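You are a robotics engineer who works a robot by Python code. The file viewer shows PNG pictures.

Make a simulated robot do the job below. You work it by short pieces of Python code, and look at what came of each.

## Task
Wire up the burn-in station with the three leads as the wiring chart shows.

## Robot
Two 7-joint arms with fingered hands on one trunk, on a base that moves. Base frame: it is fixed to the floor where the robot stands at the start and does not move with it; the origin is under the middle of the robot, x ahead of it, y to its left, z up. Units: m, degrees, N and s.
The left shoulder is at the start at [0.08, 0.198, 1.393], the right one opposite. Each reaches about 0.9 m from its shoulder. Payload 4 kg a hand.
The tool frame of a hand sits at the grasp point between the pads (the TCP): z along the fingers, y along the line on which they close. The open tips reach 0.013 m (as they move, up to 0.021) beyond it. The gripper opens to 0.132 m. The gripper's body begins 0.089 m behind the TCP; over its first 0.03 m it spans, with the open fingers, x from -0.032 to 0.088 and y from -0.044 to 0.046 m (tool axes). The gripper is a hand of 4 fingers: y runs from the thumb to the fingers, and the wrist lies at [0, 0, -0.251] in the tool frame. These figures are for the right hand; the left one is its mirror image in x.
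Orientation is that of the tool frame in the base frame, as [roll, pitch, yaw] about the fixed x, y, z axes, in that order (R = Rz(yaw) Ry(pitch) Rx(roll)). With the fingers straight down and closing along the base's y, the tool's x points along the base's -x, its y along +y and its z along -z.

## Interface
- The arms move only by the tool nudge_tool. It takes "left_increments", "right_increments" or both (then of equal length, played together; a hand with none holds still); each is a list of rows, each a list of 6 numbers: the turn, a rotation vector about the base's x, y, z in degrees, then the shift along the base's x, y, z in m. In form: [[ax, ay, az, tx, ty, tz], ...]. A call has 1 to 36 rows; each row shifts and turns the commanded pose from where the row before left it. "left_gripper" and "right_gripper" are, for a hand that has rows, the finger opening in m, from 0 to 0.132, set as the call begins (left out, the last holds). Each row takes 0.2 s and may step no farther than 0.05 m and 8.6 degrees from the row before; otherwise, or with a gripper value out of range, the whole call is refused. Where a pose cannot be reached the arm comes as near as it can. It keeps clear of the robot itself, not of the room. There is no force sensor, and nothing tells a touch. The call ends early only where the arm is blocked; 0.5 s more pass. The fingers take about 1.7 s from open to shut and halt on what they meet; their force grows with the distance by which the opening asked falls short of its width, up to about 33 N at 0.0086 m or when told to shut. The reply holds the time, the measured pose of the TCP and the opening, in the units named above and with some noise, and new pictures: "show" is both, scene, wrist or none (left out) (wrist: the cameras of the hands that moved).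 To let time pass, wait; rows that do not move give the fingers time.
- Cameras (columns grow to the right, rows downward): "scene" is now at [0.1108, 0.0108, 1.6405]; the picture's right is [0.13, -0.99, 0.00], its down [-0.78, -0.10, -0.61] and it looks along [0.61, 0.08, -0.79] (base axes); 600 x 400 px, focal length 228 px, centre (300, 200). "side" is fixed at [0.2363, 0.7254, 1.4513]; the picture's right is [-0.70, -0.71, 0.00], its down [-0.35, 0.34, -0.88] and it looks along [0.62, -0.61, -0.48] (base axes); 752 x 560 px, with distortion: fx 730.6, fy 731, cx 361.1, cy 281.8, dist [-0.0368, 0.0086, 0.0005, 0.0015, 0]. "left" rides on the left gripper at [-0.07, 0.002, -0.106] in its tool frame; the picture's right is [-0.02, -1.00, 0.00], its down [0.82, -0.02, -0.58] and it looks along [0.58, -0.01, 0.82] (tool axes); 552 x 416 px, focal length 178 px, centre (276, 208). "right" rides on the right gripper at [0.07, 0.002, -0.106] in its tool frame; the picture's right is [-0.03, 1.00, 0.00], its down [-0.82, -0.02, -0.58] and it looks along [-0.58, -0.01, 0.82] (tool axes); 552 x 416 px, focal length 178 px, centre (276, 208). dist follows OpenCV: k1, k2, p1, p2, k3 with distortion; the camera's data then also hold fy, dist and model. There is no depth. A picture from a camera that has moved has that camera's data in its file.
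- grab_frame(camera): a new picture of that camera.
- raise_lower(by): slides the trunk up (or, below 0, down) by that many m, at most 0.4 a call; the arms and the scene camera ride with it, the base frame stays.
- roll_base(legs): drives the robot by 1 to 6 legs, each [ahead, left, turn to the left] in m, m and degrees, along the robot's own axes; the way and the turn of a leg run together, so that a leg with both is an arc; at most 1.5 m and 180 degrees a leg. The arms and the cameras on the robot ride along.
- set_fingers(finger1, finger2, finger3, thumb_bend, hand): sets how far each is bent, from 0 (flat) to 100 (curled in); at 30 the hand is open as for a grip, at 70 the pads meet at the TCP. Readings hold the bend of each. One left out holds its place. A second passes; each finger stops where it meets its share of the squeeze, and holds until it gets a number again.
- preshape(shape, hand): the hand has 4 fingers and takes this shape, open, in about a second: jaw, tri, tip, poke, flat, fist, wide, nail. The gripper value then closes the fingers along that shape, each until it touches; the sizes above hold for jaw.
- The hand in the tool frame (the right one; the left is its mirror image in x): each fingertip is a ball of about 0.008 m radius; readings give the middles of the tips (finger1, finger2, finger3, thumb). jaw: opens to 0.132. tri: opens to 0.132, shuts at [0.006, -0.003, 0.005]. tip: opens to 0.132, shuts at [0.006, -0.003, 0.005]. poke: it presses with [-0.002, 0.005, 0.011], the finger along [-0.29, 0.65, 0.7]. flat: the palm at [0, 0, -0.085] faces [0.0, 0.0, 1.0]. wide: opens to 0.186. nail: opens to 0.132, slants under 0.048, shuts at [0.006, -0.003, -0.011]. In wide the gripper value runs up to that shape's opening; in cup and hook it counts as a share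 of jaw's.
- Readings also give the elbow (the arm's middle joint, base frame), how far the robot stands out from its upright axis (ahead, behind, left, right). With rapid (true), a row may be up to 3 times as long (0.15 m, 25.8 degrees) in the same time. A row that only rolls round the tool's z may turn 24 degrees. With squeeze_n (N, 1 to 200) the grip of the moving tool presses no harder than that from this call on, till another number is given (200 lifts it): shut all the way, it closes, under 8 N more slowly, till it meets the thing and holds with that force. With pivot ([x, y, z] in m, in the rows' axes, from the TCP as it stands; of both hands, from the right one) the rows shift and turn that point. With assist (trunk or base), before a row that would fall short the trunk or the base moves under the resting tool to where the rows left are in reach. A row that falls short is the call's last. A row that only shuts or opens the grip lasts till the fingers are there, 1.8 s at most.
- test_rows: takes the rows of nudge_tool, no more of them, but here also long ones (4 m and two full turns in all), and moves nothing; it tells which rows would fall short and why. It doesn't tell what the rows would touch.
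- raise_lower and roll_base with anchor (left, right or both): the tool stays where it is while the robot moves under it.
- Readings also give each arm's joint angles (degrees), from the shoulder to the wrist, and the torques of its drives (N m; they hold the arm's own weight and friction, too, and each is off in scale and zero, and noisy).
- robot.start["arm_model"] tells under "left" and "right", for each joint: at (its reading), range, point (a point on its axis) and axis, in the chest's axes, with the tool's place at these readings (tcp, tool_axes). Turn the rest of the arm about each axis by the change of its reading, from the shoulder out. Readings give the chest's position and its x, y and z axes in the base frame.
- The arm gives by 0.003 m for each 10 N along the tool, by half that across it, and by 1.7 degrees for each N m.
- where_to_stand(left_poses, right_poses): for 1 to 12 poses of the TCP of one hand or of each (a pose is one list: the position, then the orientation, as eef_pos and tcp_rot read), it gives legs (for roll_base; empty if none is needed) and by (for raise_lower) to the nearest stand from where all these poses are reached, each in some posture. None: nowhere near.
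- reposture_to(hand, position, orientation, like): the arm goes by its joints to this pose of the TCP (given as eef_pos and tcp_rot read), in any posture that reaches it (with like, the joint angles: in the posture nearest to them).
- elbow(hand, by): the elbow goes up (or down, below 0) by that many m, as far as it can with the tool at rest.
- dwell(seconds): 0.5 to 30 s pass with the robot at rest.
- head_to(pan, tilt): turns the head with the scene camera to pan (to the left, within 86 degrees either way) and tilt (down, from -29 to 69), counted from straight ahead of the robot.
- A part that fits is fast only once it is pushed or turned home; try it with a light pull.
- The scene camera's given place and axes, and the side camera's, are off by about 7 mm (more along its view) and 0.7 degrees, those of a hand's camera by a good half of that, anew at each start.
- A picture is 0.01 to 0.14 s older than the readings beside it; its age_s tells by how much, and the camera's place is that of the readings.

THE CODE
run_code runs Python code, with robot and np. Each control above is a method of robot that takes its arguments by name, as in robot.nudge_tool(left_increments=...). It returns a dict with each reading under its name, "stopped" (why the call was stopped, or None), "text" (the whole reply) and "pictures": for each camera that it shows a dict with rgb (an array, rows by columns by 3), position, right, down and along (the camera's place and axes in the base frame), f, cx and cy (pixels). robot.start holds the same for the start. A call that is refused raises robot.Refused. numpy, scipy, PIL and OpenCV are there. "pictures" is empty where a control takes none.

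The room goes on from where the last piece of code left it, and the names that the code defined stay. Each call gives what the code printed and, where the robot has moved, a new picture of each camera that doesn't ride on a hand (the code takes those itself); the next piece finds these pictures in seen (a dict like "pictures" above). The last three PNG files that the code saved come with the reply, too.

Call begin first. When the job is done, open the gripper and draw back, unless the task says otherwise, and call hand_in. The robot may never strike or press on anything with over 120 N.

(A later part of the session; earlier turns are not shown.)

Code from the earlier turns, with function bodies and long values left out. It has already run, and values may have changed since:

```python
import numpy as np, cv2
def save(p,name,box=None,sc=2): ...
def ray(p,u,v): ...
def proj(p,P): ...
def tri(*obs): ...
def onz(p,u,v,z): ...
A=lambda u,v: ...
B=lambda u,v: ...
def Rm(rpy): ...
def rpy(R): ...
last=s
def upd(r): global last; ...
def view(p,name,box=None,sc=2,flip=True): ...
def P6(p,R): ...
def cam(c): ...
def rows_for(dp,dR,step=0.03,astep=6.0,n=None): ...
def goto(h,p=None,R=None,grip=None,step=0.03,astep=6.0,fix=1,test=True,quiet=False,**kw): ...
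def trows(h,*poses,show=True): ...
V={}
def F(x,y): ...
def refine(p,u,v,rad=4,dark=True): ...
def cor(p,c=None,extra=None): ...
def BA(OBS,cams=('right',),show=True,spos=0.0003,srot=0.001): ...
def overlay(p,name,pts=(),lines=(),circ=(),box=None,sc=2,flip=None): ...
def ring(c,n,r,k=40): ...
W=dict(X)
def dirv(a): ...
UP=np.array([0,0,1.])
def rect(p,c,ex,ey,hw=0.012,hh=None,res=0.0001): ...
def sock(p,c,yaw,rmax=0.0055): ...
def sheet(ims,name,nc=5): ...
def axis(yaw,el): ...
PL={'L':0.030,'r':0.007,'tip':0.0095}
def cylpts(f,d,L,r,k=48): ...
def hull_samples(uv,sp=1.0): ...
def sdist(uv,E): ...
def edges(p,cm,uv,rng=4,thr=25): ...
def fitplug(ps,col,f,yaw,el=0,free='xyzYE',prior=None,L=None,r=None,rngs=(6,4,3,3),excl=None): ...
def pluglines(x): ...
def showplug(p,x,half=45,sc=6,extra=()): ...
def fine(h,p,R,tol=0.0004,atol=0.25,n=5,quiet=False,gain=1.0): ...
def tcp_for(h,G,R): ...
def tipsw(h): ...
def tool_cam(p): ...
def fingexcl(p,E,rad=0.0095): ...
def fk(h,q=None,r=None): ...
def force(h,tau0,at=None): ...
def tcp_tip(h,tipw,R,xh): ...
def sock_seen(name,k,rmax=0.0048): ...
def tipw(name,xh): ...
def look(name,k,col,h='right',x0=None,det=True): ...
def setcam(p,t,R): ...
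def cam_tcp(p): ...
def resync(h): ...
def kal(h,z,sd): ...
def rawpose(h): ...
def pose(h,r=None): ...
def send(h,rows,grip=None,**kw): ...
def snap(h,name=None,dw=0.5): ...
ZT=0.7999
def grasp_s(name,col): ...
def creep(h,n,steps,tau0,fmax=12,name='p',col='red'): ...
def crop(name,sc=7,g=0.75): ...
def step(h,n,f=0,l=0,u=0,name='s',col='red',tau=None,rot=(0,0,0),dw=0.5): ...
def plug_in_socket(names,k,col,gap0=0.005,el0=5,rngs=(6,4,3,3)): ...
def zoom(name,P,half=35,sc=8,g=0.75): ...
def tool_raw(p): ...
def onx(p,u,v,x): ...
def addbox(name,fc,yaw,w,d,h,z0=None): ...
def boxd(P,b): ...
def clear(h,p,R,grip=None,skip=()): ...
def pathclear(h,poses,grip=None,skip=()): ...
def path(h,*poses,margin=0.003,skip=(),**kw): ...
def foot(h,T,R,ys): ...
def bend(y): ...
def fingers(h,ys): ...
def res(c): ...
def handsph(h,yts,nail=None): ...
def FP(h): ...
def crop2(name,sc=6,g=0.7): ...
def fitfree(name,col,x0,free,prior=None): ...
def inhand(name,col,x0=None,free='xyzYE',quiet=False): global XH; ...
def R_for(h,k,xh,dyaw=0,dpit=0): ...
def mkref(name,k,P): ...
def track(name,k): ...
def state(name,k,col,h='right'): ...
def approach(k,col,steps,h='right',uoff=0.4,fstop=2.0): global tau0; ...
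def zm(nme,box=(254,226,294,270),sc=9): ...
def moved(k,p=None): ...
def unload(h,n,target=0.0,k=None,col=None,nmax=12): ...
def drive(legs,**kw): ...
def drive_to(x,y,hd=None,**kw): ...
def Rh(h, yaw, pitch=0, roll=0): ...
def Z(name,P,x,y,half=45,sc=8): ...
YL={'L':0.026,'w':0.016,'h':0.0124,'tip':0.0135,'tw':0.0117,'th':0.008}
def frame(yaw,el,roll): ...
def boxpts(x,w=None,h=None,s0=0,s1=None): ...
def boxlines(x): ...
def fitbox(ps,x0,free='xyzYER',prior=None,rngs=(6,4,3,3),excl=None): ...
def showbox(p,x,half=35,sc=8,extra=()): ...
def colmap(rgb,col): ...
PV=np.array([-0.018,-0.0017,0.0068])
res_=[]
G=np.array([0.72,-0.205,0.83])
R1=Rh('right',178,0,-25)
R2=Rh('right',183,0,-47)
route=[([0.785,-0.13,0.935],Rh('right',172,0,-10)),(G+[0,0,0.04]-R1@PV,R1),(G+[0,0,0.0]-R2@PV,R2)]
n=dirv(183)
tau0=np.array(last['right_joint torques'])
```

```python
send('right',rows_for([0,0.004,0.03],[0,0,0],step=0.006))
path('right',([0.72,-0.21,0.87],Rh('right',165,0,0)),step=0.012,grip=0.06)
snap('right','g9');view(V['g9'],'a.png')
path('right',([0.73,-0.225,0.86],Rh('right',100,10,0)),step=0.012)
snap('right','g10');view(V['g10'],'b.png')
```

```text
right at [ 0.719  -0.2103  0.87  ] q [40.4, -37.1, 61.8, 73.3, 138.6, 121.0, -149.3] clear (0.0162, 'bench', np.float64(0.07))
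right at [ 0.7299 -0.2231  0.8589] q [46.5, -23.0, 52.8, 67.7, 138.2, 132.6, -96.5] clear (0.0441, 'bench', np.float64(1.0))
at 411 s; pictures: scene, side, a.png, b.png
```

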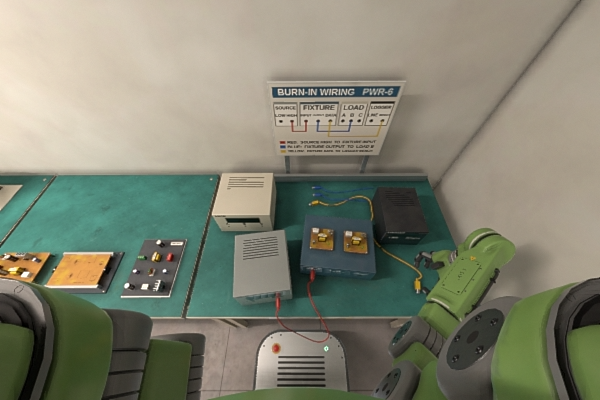

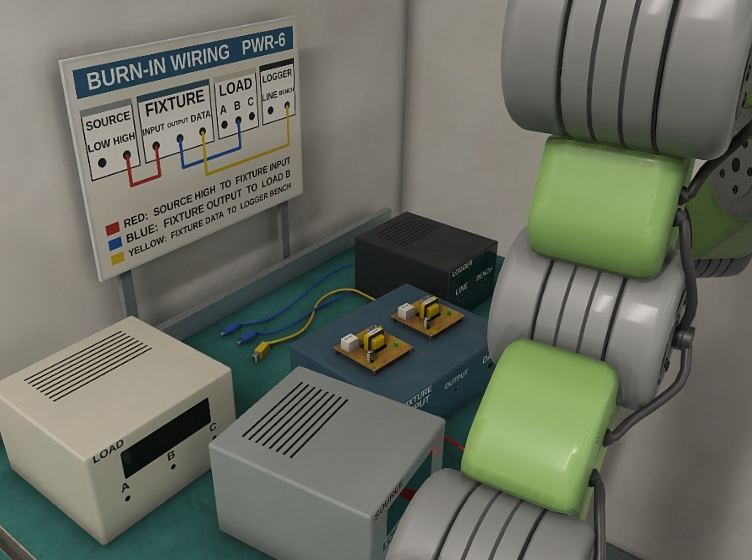

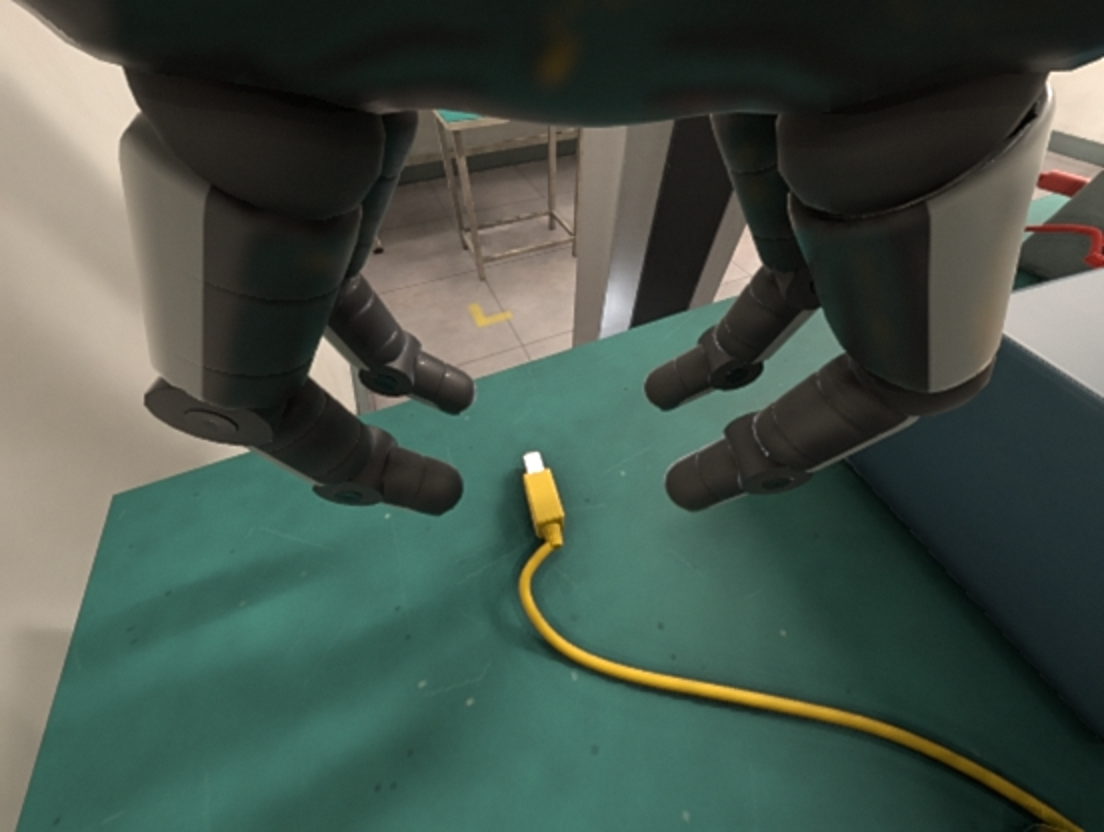

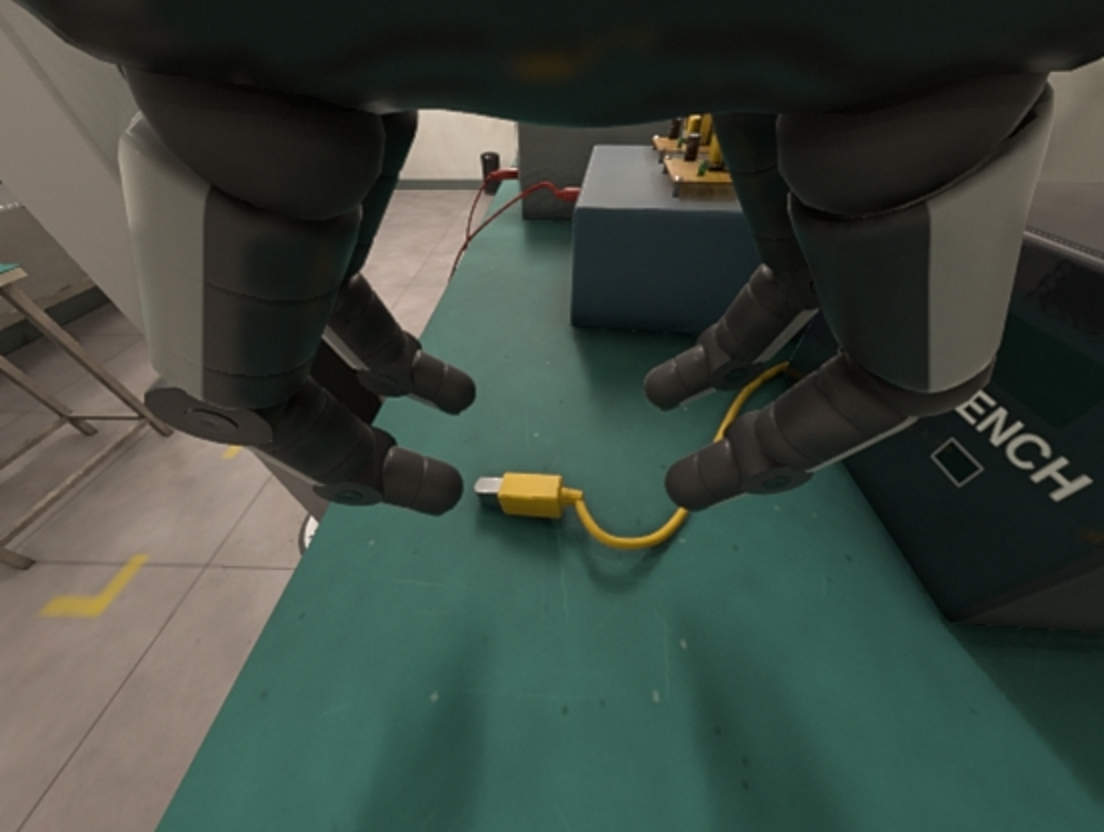

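```python
q9,q10=cor(V['g9']),cor(V['g10'])
f0=onz(q9,*F(537,473),0.815)-UP*0.0075
x,E,m=fitbox([q9,q10],[*f0,177,0,90],'xyzY');print(x,m);yn=x.copy()
sheet([showbox(p,x) for p in(q9,q10)],'b.png',2)
R=Rh('right',x[3]-180);C_=x[:3]-dirv(x[3])*0.013;lv=dirv(x[3]+90)
G=C_.copy();G[2]=ZT+0.0145;T=G-R@[-0.018,0,0.005];print(T,clear('right',T,R,0.06))
path('right',([0.72,-0.215,0.87],Rh('right',50)),(T+[0,0,0.035],R),step=0.015)
print(fingers('right',[0.045,0.045,0.021,0.04]));upd(robot.dwell(seconds=0.5));print(last['right_fingertips'])
path('right',(T,R),step=0.008)
snap('right','g1');q=cor(V['g1'])
x,E,m=fitbox([q],x,'xyY',rngs=(4,3));print(x,m)
overlay(q,'a.png',lines=boxlines(x),box=(180,110,360,270),sc=6);
```

```text
[  0.7038  -0.218    0.8118 181.5802   0.      90.    ] 0.4334781793431688
[ 0.6988 -0.2181  0.8194] {'fixture': 0.09500094538677516, 'boards': 0.13453109942247746, 'source': 0.36267086283102873, 'load': 0.501760329735099, 'logger': 0.11019454345178963, 'chart': 0.452029982549315, 'rail': 0.4444051693777663, 'bench': 0.0064999999999999745}
right at [ 0.6994 -0.2192  0.8541] q [44.4, -26.7, 37.7, 91.0, 134.9, 127.8, 5.8] clear (0.0415, 'bench', np.float64(2.0))
[ 0.0453  0.046  -0.022  -0.0413]
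[[0.0187, 0.0453, 0.0051], [-0.0183, 0.046, 0.0045], [-0.018, -0.0212, 0.0041], [0.0189, -0.0413, 0.0054]]
right at [ 0.6984 -0.2179  0.8195] q [43.5, -24.2, 32.4, 87.5, 139.9, 117.9, 12.4] clear (0.0065, 'bench', np.float64(1.0))
[  0.7059  -0.2176   0.8118 182.9773   0.      90.    ] 0.28712921729896834
at 419 s; pictures: scene, side, b.png, a.png
```

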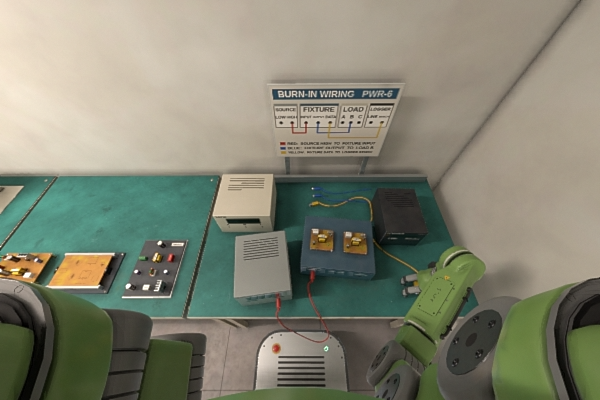

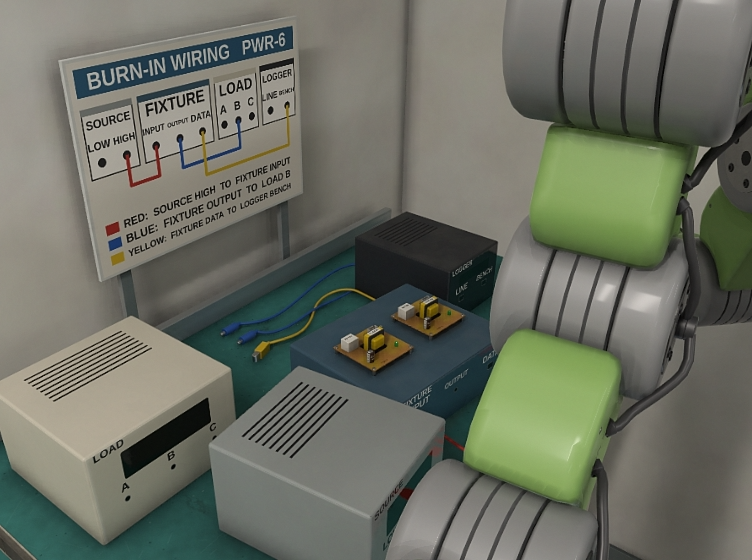

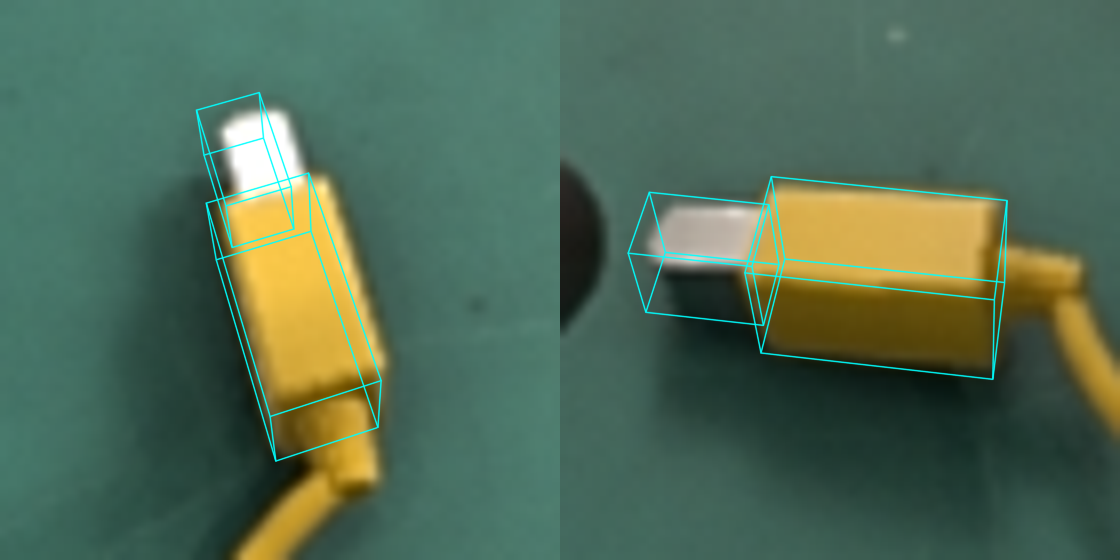

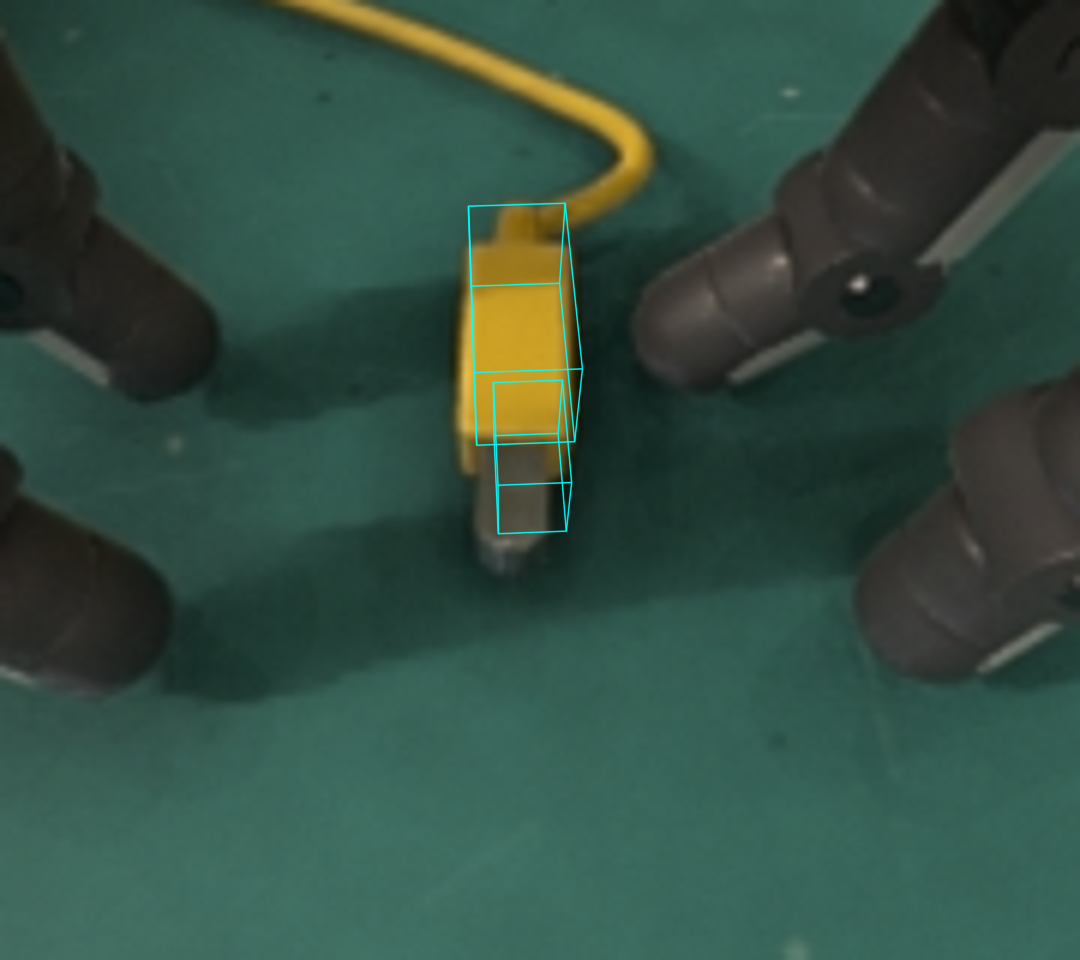

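```python
def ZZ(q,P,x,y,half=35,sc=8):
    u,v=[int(a) for a in proj(q,P)];return (q,u+half-x/sc,v+half-y/sc)
P0=yn[:3]-axis(yn[3],0)*0.008
Bx=lambda x,y:(q,360-x/6,270-y/6)
cs={'FL':[ZZ(q9,P0,228,207),ZZ(q10,P0,757-560,272),Bx(572,432)],'FR':[ZZ(q9,P0,325,178),ZZ(q10,P0,775-560,185),Bx(460,432)],
'BL':[ZZ(q9,P0,283,400),ZZ(q10,P0,985-560,290),Bx(570,245)],'BR':[ZZ(q9,P0,387,368),ZZ(q10,P0,995-560,200),Bx(470,245)]}
Y={k:tri(*v) for k,v in cs.items()}
for k,v in Y.items(): print(k,v)
print(pose('right')[0],tipsw('right'))
```

```text
FL (array([ 0.7026, -0.2216,  0.814 ]), [0.0002, 0.0016, 0.0016])
FR (array([ 0.7021, -0.2092,  0.8137]), [0.0002, 0.0009, 0.0007])
BL (array([ 0.7281, -0.222 ,  0.8176]), [0.0004, 0.001, 0.0013])
BR (array([ 0.7278, -0.2098,  0.8173]), [0.0002, 0.0006, 0.0006])
[ 0.6981 -0.2178  0.819 ] [[ 0.678  -0.1732  0.8139]
 [ 0.7149 -0.1713  0.8141]
 [ 0.7167 -0.2385  0.8148]
 [ 0.6805 -0.2597  0.8139]]
at 419 s; pictures: none, as the robot has not moved
```

```python
n=dirv(0)
send('right',rows_for([-0.004,0.005,-0.0005],[0,0,0],step=0.003))
names=[]
for i in range(6):
    send('right',[[0,0,0,0,0.0018,0]]*2);snap('right',f'k{i}');names.append(f'k{i}')
def crop3(name,sc=5,g=0.8):
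    im=overlay(V[name],None,box=(235,160,325,270),sc=sc);return (255*(im/255.)**g).astype(np.uint8)
sheet([crop3(a) for a in names],'a.png',3)
```

```text
at 427 s; pictures: scene, side, a.png
```

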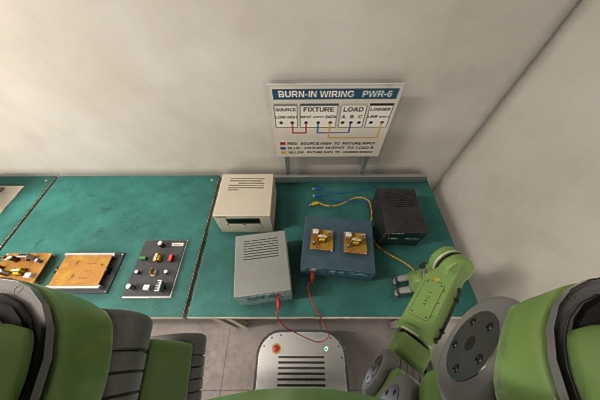

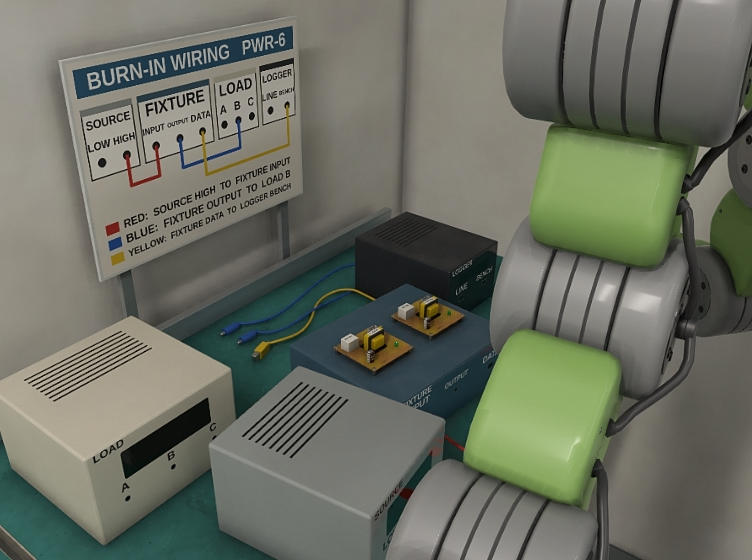

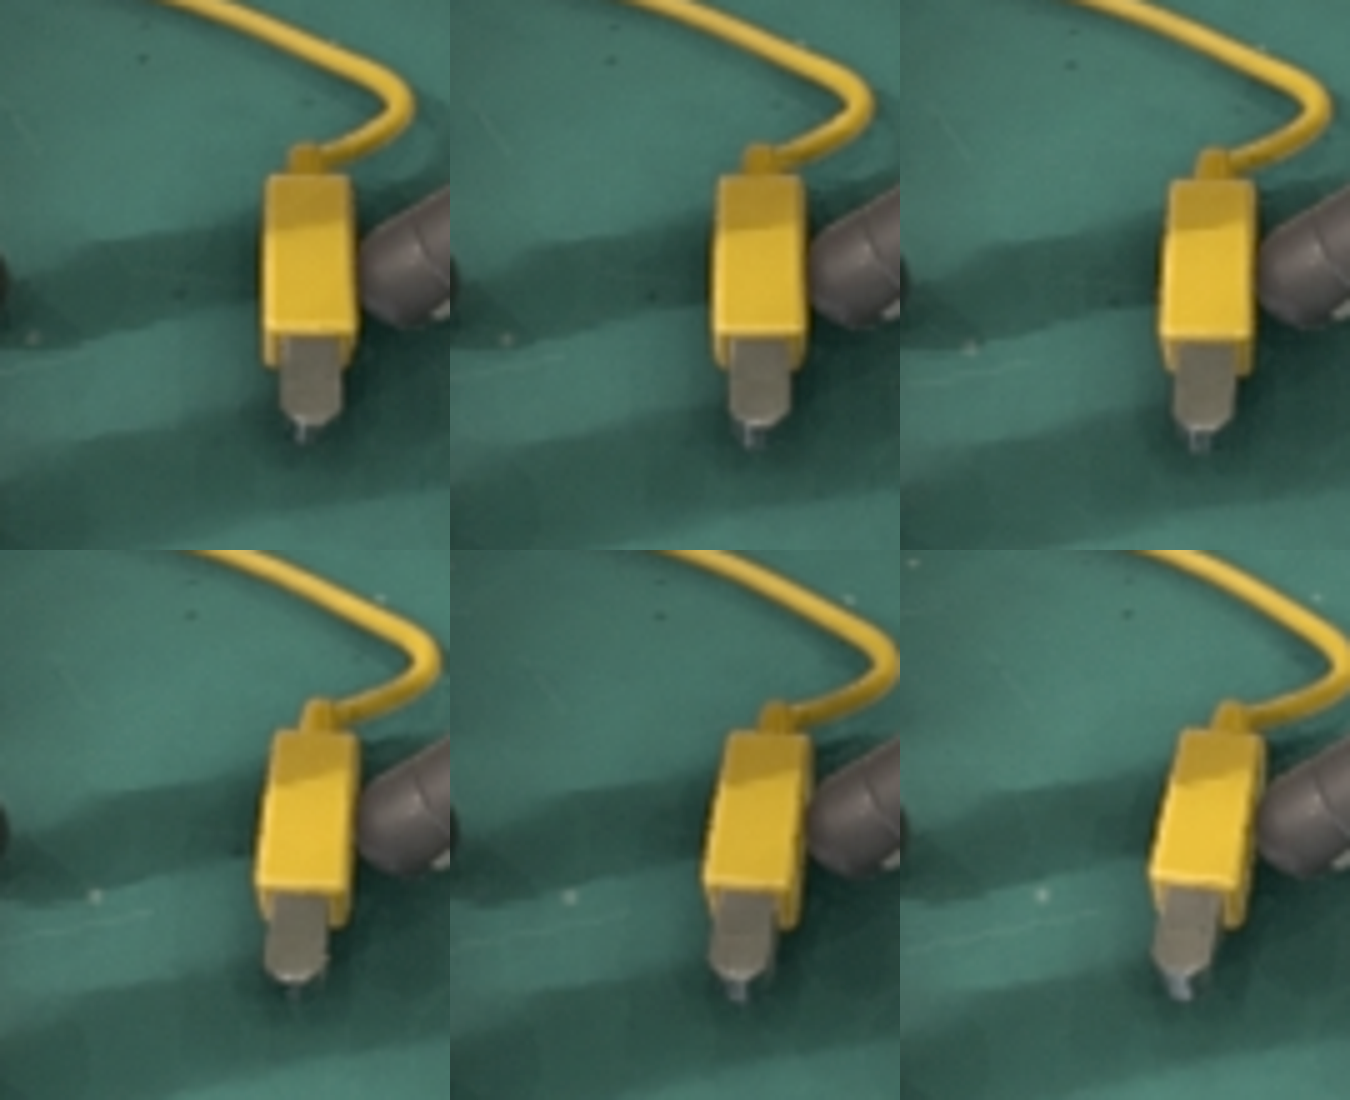

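```python
send('right',rows_for([0,-0.008,0.004],[0,0,0],step=0.004));send('right',rows_for([0,0,0.05],[0,0,0],step=0.015))
path('right',([0.75,-0.16,0.95],Rh('right',10,15)),([0.83,-0.06,1.0],Rh('right',20,20)),step=0.03)
drive_to(0.48,0.16)
xb=W['Bn'];R=Rh('right',xb[3]);G=xb[:3]-dirv(xb[3])*0.018;G[2]=0.807;T=G-R@[-0.018,0,0.005]
path('right',([1.02,0.08,0.97],Rh('right',60,10)),(T+[0,0,0.05],R),step=0.03)
print(fingers('right',[0.036,0.019,0.018,0.009]))
snap('right','g1');q=cor(V['g1']);PL.update(L=0.0263,r=0.0064)
x,E,m=fitplug([q],'blue',[*xb[:2],0.805],xb[3],0,'xyY');print(x,m)
G=x[:3]-dirv(x[3])*0.018;G[2]=0.807;R=Rh('right',x[3]);T=G-R@[-0.018,0,0.005]
overlay(q,'a.png',lines=foot('right',T,R,[0.036,0.019,-0.018,-0.009])+pluglines(x),box=(180,90,360,250),sc=6);
```

```text
right at [ 0.8278 -0.0628  0.997 ] q [17.4, -26.0, 46.6, 102.9, 139.9, 134.7, 14.3] clear (0.0437, 'boards', np.float64(1.64))
base [0.4694, 0.1588, 7.5] chest [0.4734, 0.1621, 1.3918] R [ 0.9471 -0.047   0.9979] L [0.3711 0.8806 1.0489]
right at [1.0659 0.1364 0.8634] q [-10.8, 21.1, 24.5, 45.9, 144.0, 111.4, -25.8] clear (0.0368, 'chart', np.float64(2.0))
[ 0.0361  0.02   -0.018  -0.0097]
[ 1.0607  0.1752  0.805  98.4936  0.      0.0263  0.0064] 0.22029101231714776
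at 441 s; pictures: scene, side, a.png
```

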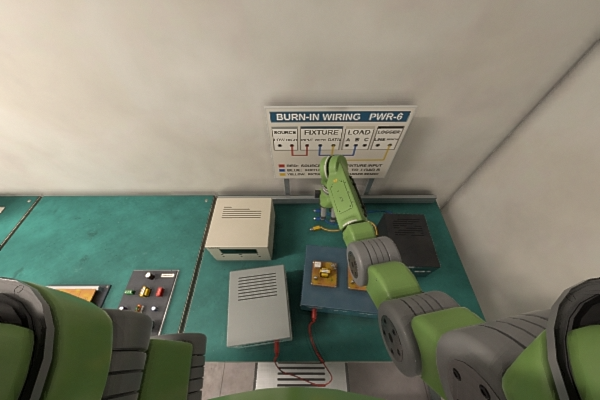

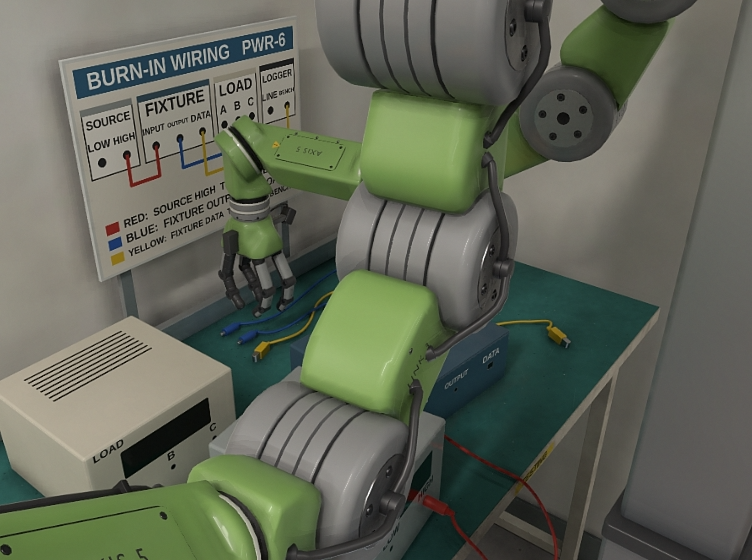

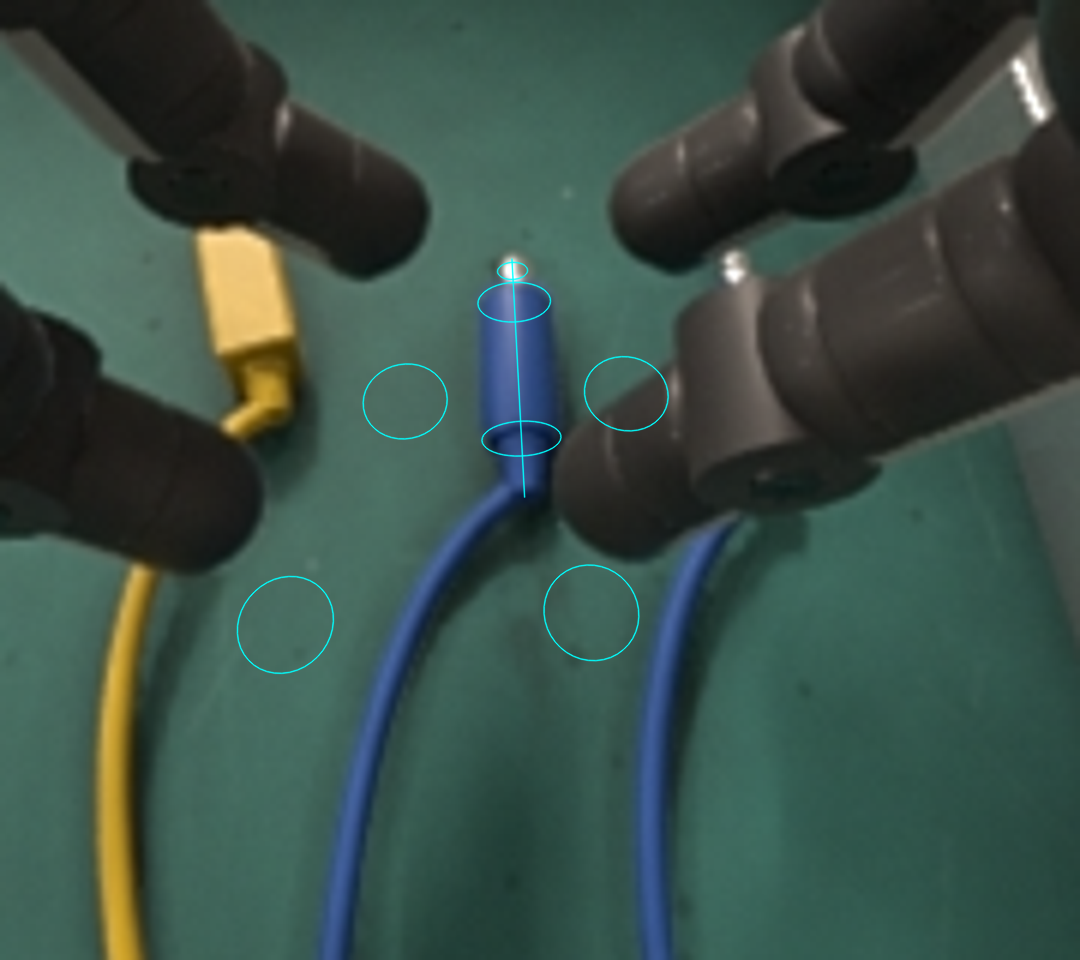

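```python
def touch(h,n,fz=3.0,dz=1.2,nmax=10,name='g2'):
    global tau0
    snap(h);tau0=np.array(last[h+'_joint torques'])
    for i in range(nmax):
        Fl=step(h,n,0,0,-dz,name,col=None)
        if Fl[2]>fz or np.linalg.norm(Fl)>fz*1.8: return Fl
G=x[:3]-dirv(x[3])*0.016;G[2]=0.807;T=G-R@[-0.018,0,0.005];n=dirv(x[3])
path('right',(T+[0,0,0.014],R),step=0.01)
snap('right','g1');q=cor(V['g1']);x,E,m=fitplug([q],'blue',x[:3],x[3],0,'xyY',rngs=(3,3));print(x,m)
G=x[:3]-dirv(x[3])*0.016;G[2]=0.807;T=G-R@[-0.018,0,0.005]
goto('right',T+[0,0,0.005],R,step=0.004,fix=0)
touch('right',n)
upd(robot.set_fingers(finger2=70,finger3=70,hand='right'))
snap('right','g3');print(force('right',tau0),last['right_fingertips'])
send('right',[[0,0,0,0,0,0.004]]*5);snap('right','g4');print(last['right_fingertips'])
sheet([crop2('g2'),crop2('g3'),crop2('g4')],'a.png',3)
```

```text
right at [1.0663 0.1424 0.8261] q [-11.6, 26.3, 17.1, 41.0, 148.5, 101.8, -21.3] clear (0.0131, 'bench', np.float64(1.0))
[ 1.0596  0.1736  0.805  98.8803  0.      0.0263  0.0064] 0.1303578439045623
right at [1.0645 0.14   0.8173] err [-0.2438  0.0276  0.2871] ang 0.23 q [-11.4, 26.5, 16.1, 40.6, 149.3, 100.1, -20.7] w 0.0311 elb [0.7809, 0.0429, 1.1445]
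g2 tcp [1.0653 0.1404 0.8167] F [-0.1  0.   0. ] [-18.2  20.    5.9 -18.  -18.    5.4]
g2 tcp [1.0658 0.1402 0.8154] F [-0.1  0.1  0.1] [-18.2  20.    5.9 -18.  -18.    5.4]
g2 tcp [1.0653 0.14   0.8145] F [ 0.2 -1.   1. ] [-18.2  20.    5.9 -18.  -18.    5.4]
g2 tcp [1.0649 0.14   0.8141] F [-0.   0.8  6.2] [-18.4  19.7   5.8 -18.5 -19.2   5.3]
[-3.521   0.3544  7.0878] [[0.0178, 0.0368, 0.0048], [-0.0179, 0.0101, 0.0057], [-0.0179, -0.013, 0.0061], [0.0181, -0.01, 0.0041]]
[[0.0178, 0.0368, 0.0048], [-0.0183, 0.0133, 0.0065], [-0.0181, -0.0088, 0.0063], [0.0181, -0.01, 0.0041]]
at 453 s; pictures: scene, side, a.png
```

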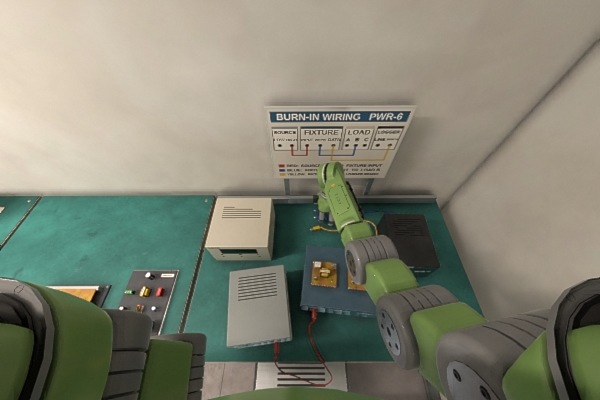

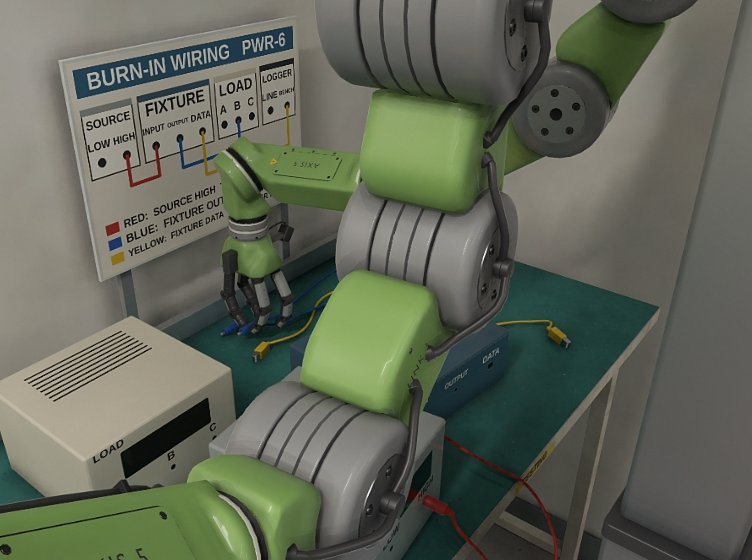

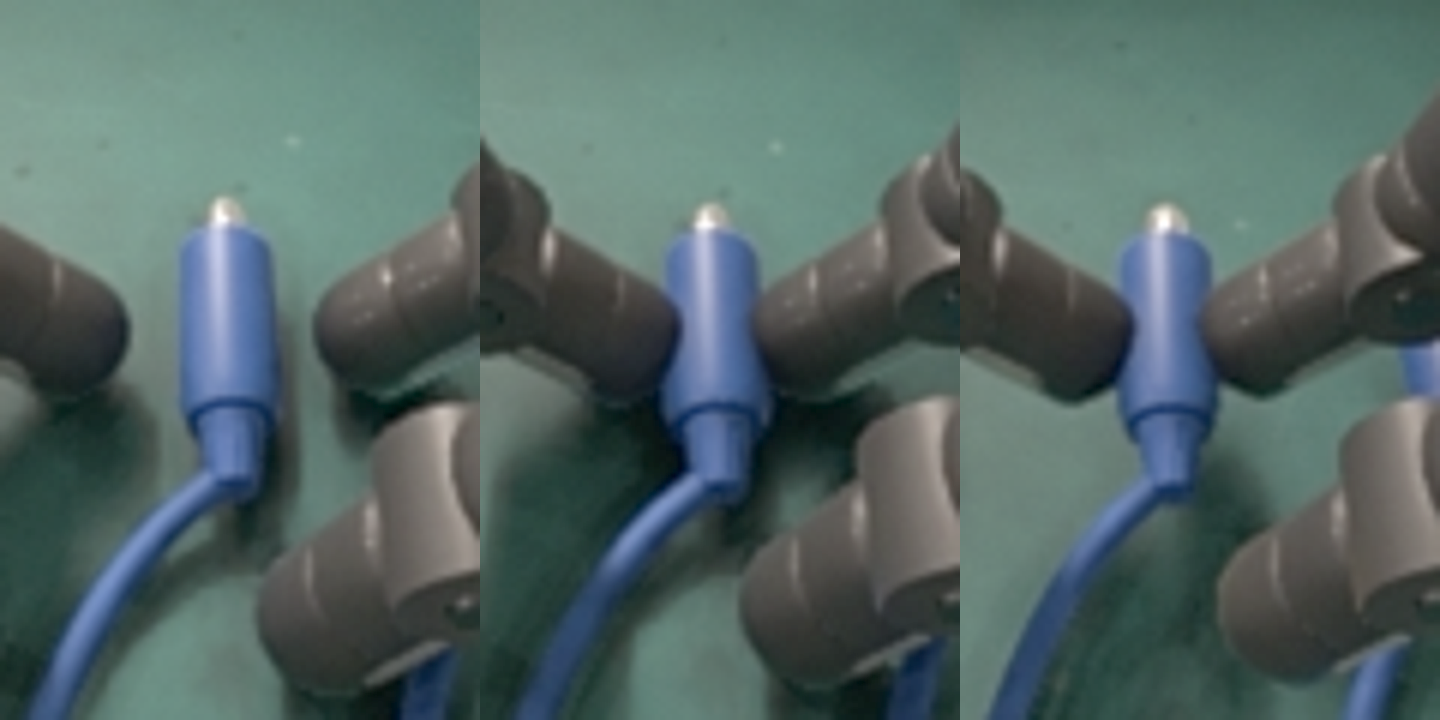

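```python
send('right',[[0,0,0,0,0,0.005]]*4)
print(fingers('right',[0.022,0.008,0.008,0.009]) if False else '')
upd(robot.set_fingers(finger1=bend(0.024),hand='right'))
R=Rh('right',106);G=np.array([0.965,0.215,0.808]);T=G-R@[-0.018,0,0.0065]
path('right',([1.02,0.17,0.857],Rh('right',102)),(T+[0,0,0.04],R),(T+[0,0,0.008],R),step=0.012)
n=dirv(106);touch('right',n,1.5,1.5)
print(fingers('right',[0.024,0.02,0.02,0.009]))
send('right',[[0,0,0,0,0,0.006]]*8)
path('right',([1.02,0.10,0.90],Rh('right',105)),grip=0.06)
snap('right','g1');view(V['g1'],'a.png');save(cam('scene'),'b.png',(270,170,470,330),5)
```

```text
right at [0.9698 0.1984 0.8229] q [-22.3, 6.7, 27.3, 56.9, 144.3, 110.5, -22.4] clear (0.0073, 'fixture', np.float64(2.57))
g2 tcp [0.9692 0.1981 0.8218] F [-0.6  1.1  1.7] [-17.5   8.2   5.7 -17.7 -14.    5.5]
[ 0.0254  0.02   -0.0201 -0.01  ]
Traceback (most recent call last):
  File "code95", line 10, in <module>
    path('right',([1.02,0.10,0.90],Rh('right',105)),grip=0.06)
    ~~~~^^^^^^^^^^^^^^^^^^^^^^^^^^^^^^^^^^^^^^^^^^^^^^^^^^^^^^
  File "code44", line 47, in path
    if w[0]<margin: raise RuntimeError(f'too near {w}')
                    ^^^^^^^^^^^^^^^^^^^^^^^^^^^^^^^^^^^
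RuntimeError: too near (0.001, 'fixture', np.float64(0.07))
at 464 s; pictures: scene, side
```

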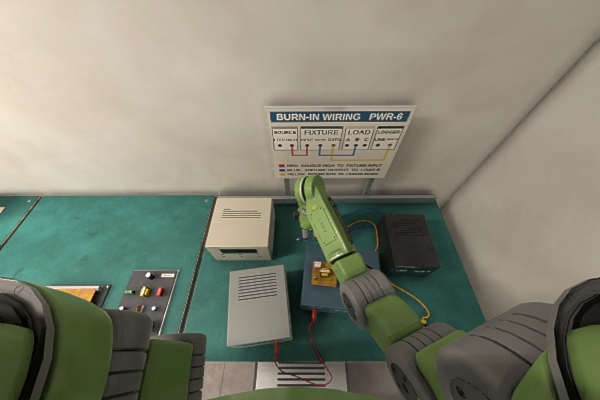

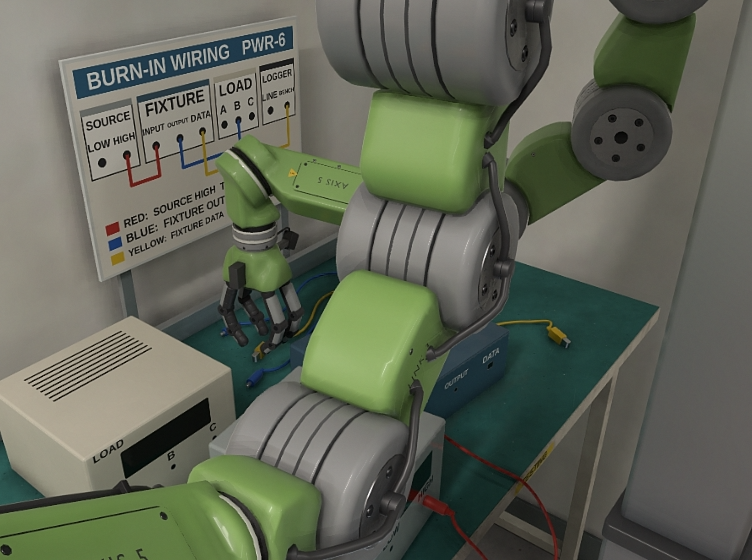

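```python
path('right',([1.02,0.11,0.90],Rh('right',105)),margin=0.0)
send('right',[[0]*6],grip=0.07)
snap('right','g1',1.0);view(V['g1'],'a.png')
```

```text
right at [1.0205 0.1094 0.9003] q [-9.4, 4.3, 39.2, 58.1, 135.4, 126.7, -43.4] clear (0.0133, 'fixture', np.float64(0.07))
at 467 s; pictures: scene, side, a.png
```

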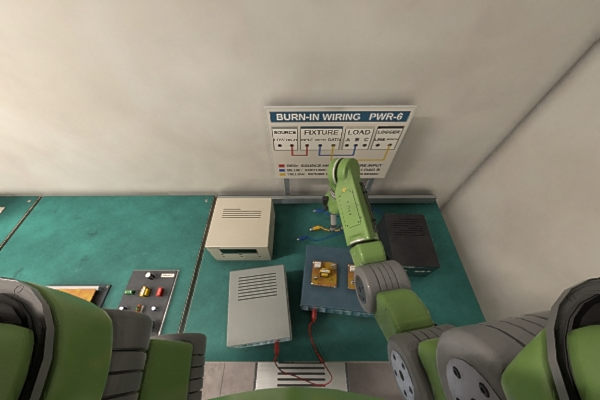

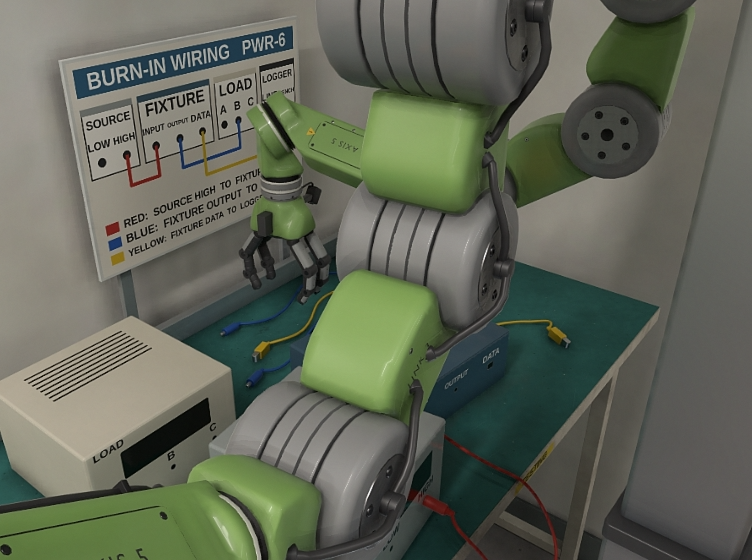

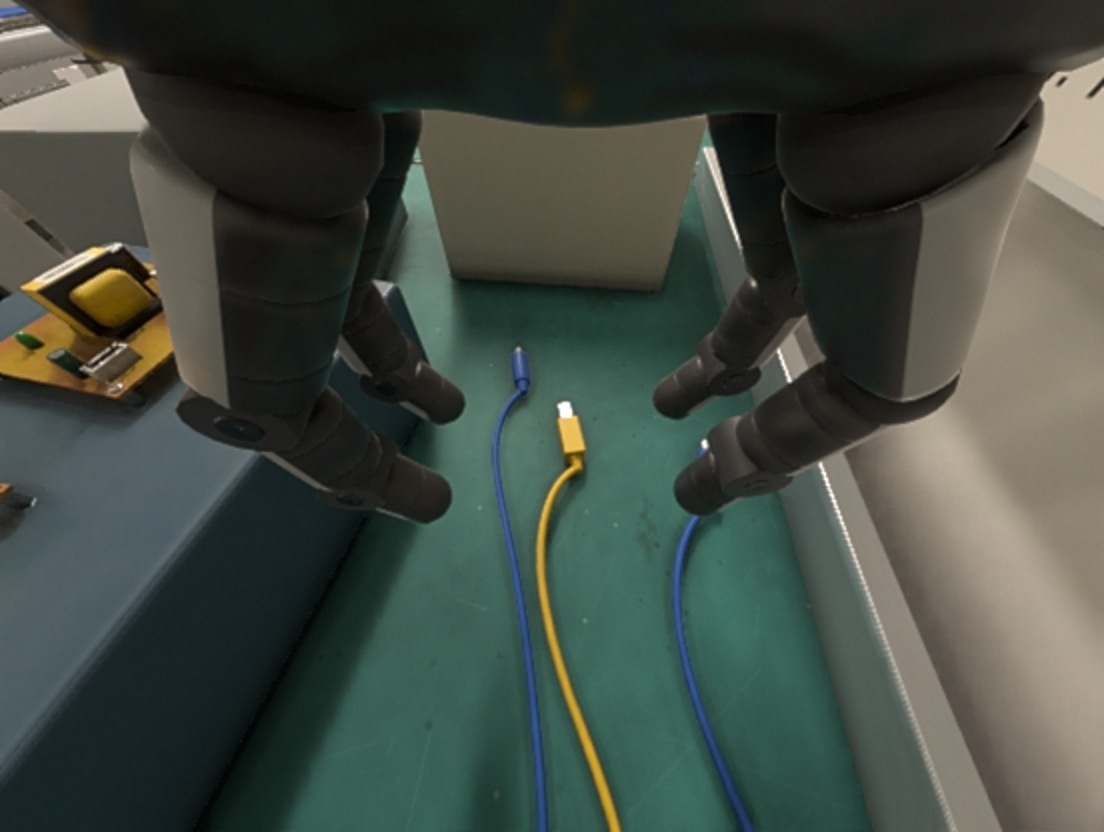

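```python
YL.update(w=0.015,h=0.0124,L=0.0255)
q=cor(V['g1']);f0=onz(q,*F(568,418),0.8145)-UP*0.0075;f1=onz(q,*F(574,453),0.8145);yw=np.degrees(np.arctan2(*(f0-f1)[1::-1]))
x,E,m=fitbox([q],[*f0,yw,0,90],'xyY');print(x,m)
R=Rh('right',x[3]);G=x[:3]-dirv(x[3])*0.016;G[2]=0.8095;T=G-R@[-0.018,0,0.005]
send('right',[[0]*6],grip=0.03);print(fingers('right',[0.009,0.02,0.02,0.009]))
path('right',(T+[0,0,0.05],R),(T+[0,0,0.02],R),step=0.015)
snap('right','g1');q=cor(V['g1']);x,E,m=fitbox([q],x,'xyY',rngs=(4,3));print(x,m,last['right_fingertips'])
R=Rh('right',x[3]);G=x[:3]-dirv(x[3])*0.016;G[2]=0.8095;T=G-R@[-0.018,0,0.005]
overlay(q,'a.png',lines=foot('right',T,R,np.array(last['right_fingertips'])[:,1])+boxlines(x),box=(180,110,360,270),sc=6);
```

```text
[  1.0099   0.1787   0.807  116.1922   0.      90.    ] 0.5298328042864568
[ 0.0085  0.0147 -0.0147 -0.0047]
right at [1.0252 0.1484 0.8342] q [-13.9, 13.3, 26.4, 50.3, 144.8, 109.3, -40.5] clear (0.0216, 'bench', np.float64(2.0))
[  1.0099   0.1797   0.807  112.4944   0.      90.    ] 0.9742564131640279 [[0.0182, 0.0094, 0.0048], [-0.0179, 0.0198, 0.0048], [-0.0183, -0.0203, 0.0052], [0.0179, -0.0089, 0.0044]]
at 472 s; pictures: scene, side, a.png
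```

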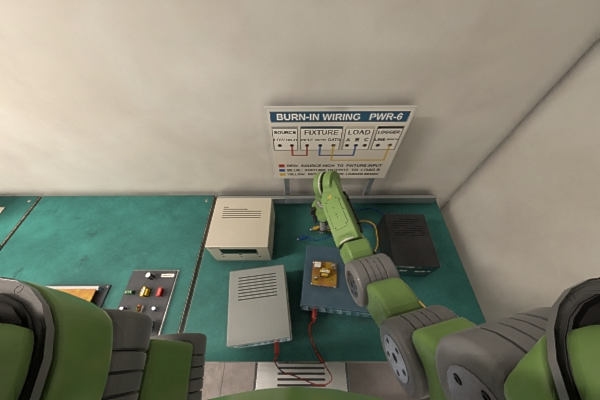

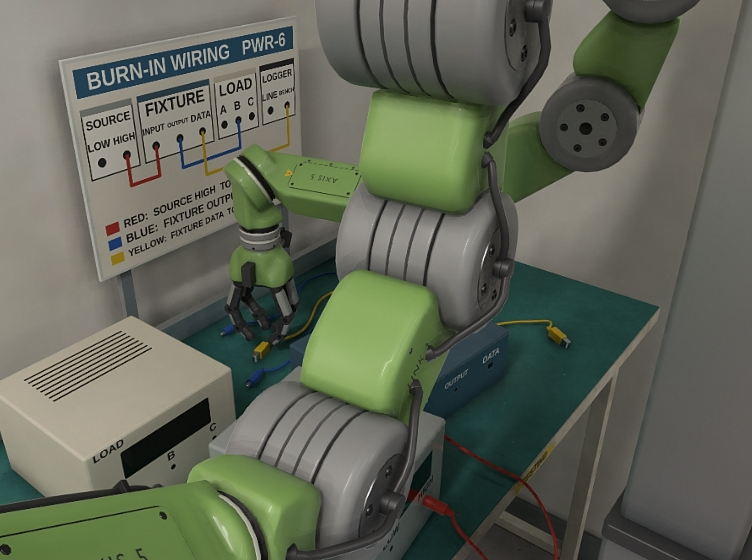

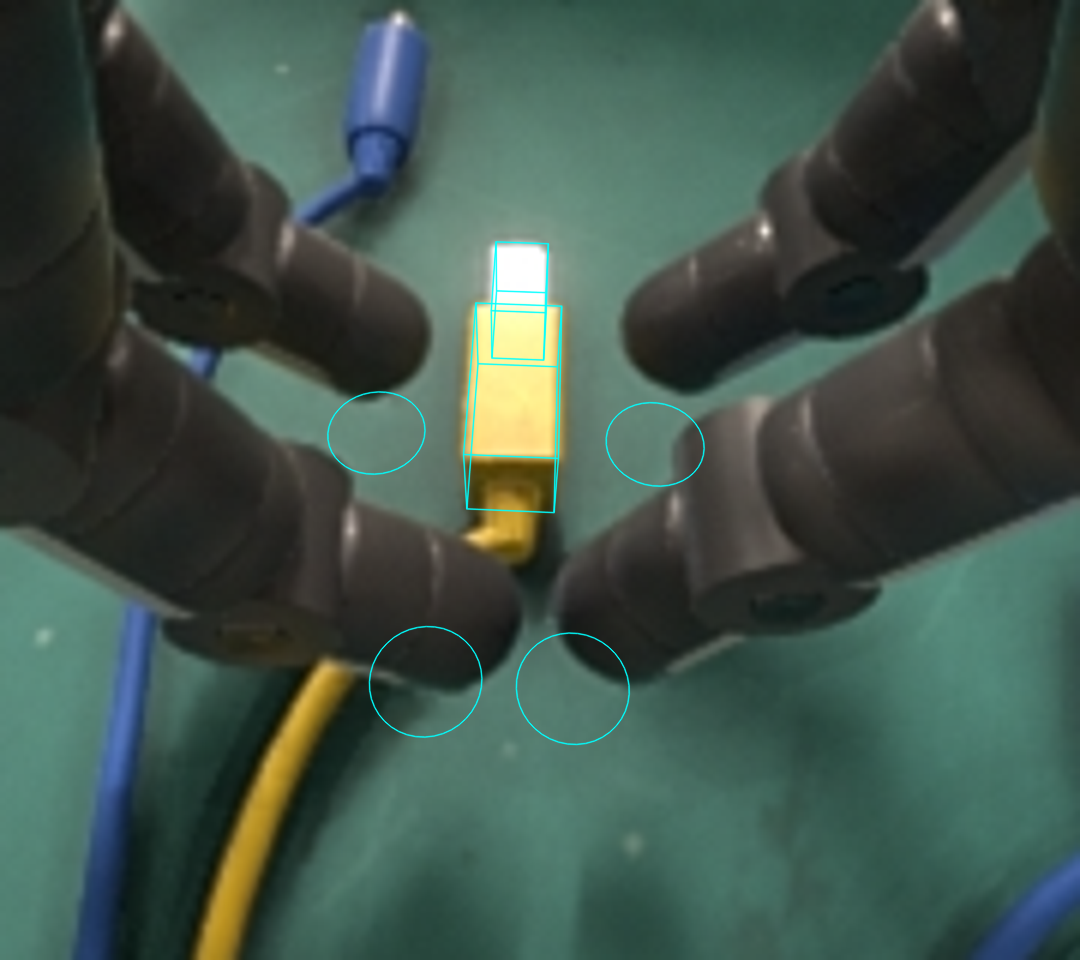

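```python
R=Rh('right',114);T=G-R@[-0.018,0,0.005];n=dirv(114)
goto('right',T+[0,0,0.0],R,step=0.005,fix=0);snap('right','g2');tau0=np.array(last['right_joint torques'])
upd(robot.set_fingers(finger2=71,finger3=71,hand='right'))
snap('right','g3');print(force('right',tau0),last['right_fingertips'])
send('right',[[0,0,0,0,0,0.005]]*5);snap('right','g4');print(last['right_fingertips'])
tp=np.array(last['right_fingertips']);assert tp[1,1]-tp[2,1]>0.02
path('right',([1.02,0.11,0.93],Rh('right',122)),([0.99,0.0,0.97],Rh('right',145)),([0.915,-0.075,0.97],Rh('right',165)),step=0.015,astep=4)
snap('right','g5');print(last['right_fingertips']);view(V['g5'],'a.png')
save(cam('scene'),'b.png',(270,170,470,330),5)
```

```text
right at [1.0233 0.1484 0.8148] err [-0.059  -0.0662  0.3071] ang 0.22 q [-13.8, 15.2, 22.9, 48.5, 147.2, 104.8, -35.8] w 0.0033 elb [0.7391, 0.0386, 1.1209]
[-1.0429 -0.8987  3.3803] [[0.0179, 0.0091, 0.0053], [-0.0173, 0.0114, 0.0066], [-0.018, -0.0143, 0.0071], [0.0184, -0.0099, 0.0044]]
[[0.0182, 0.0102, 0.005], [-0.0172, 0.0108, 0.0085], [-0.018, -0.0154, 0.0077], [0.0184, -0.0099, 0.0044]]
right at [ 0.9155 -0.0748  0.9699] q [15.9, -35.8, 78.9, 65.7, 126.2, 140.2, -137.2] clear (0.0318, 'bench', np.float64(0.07))
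[[0.0182, 0.0102, 0.005], [-0.0172, 0.0108, 0.0085], [-0.018, -0.0154, 0.0077], [0.0184, -0.0099, 0.0044]]
at 484 s; pictures: scene, side, a.png, b.png
```

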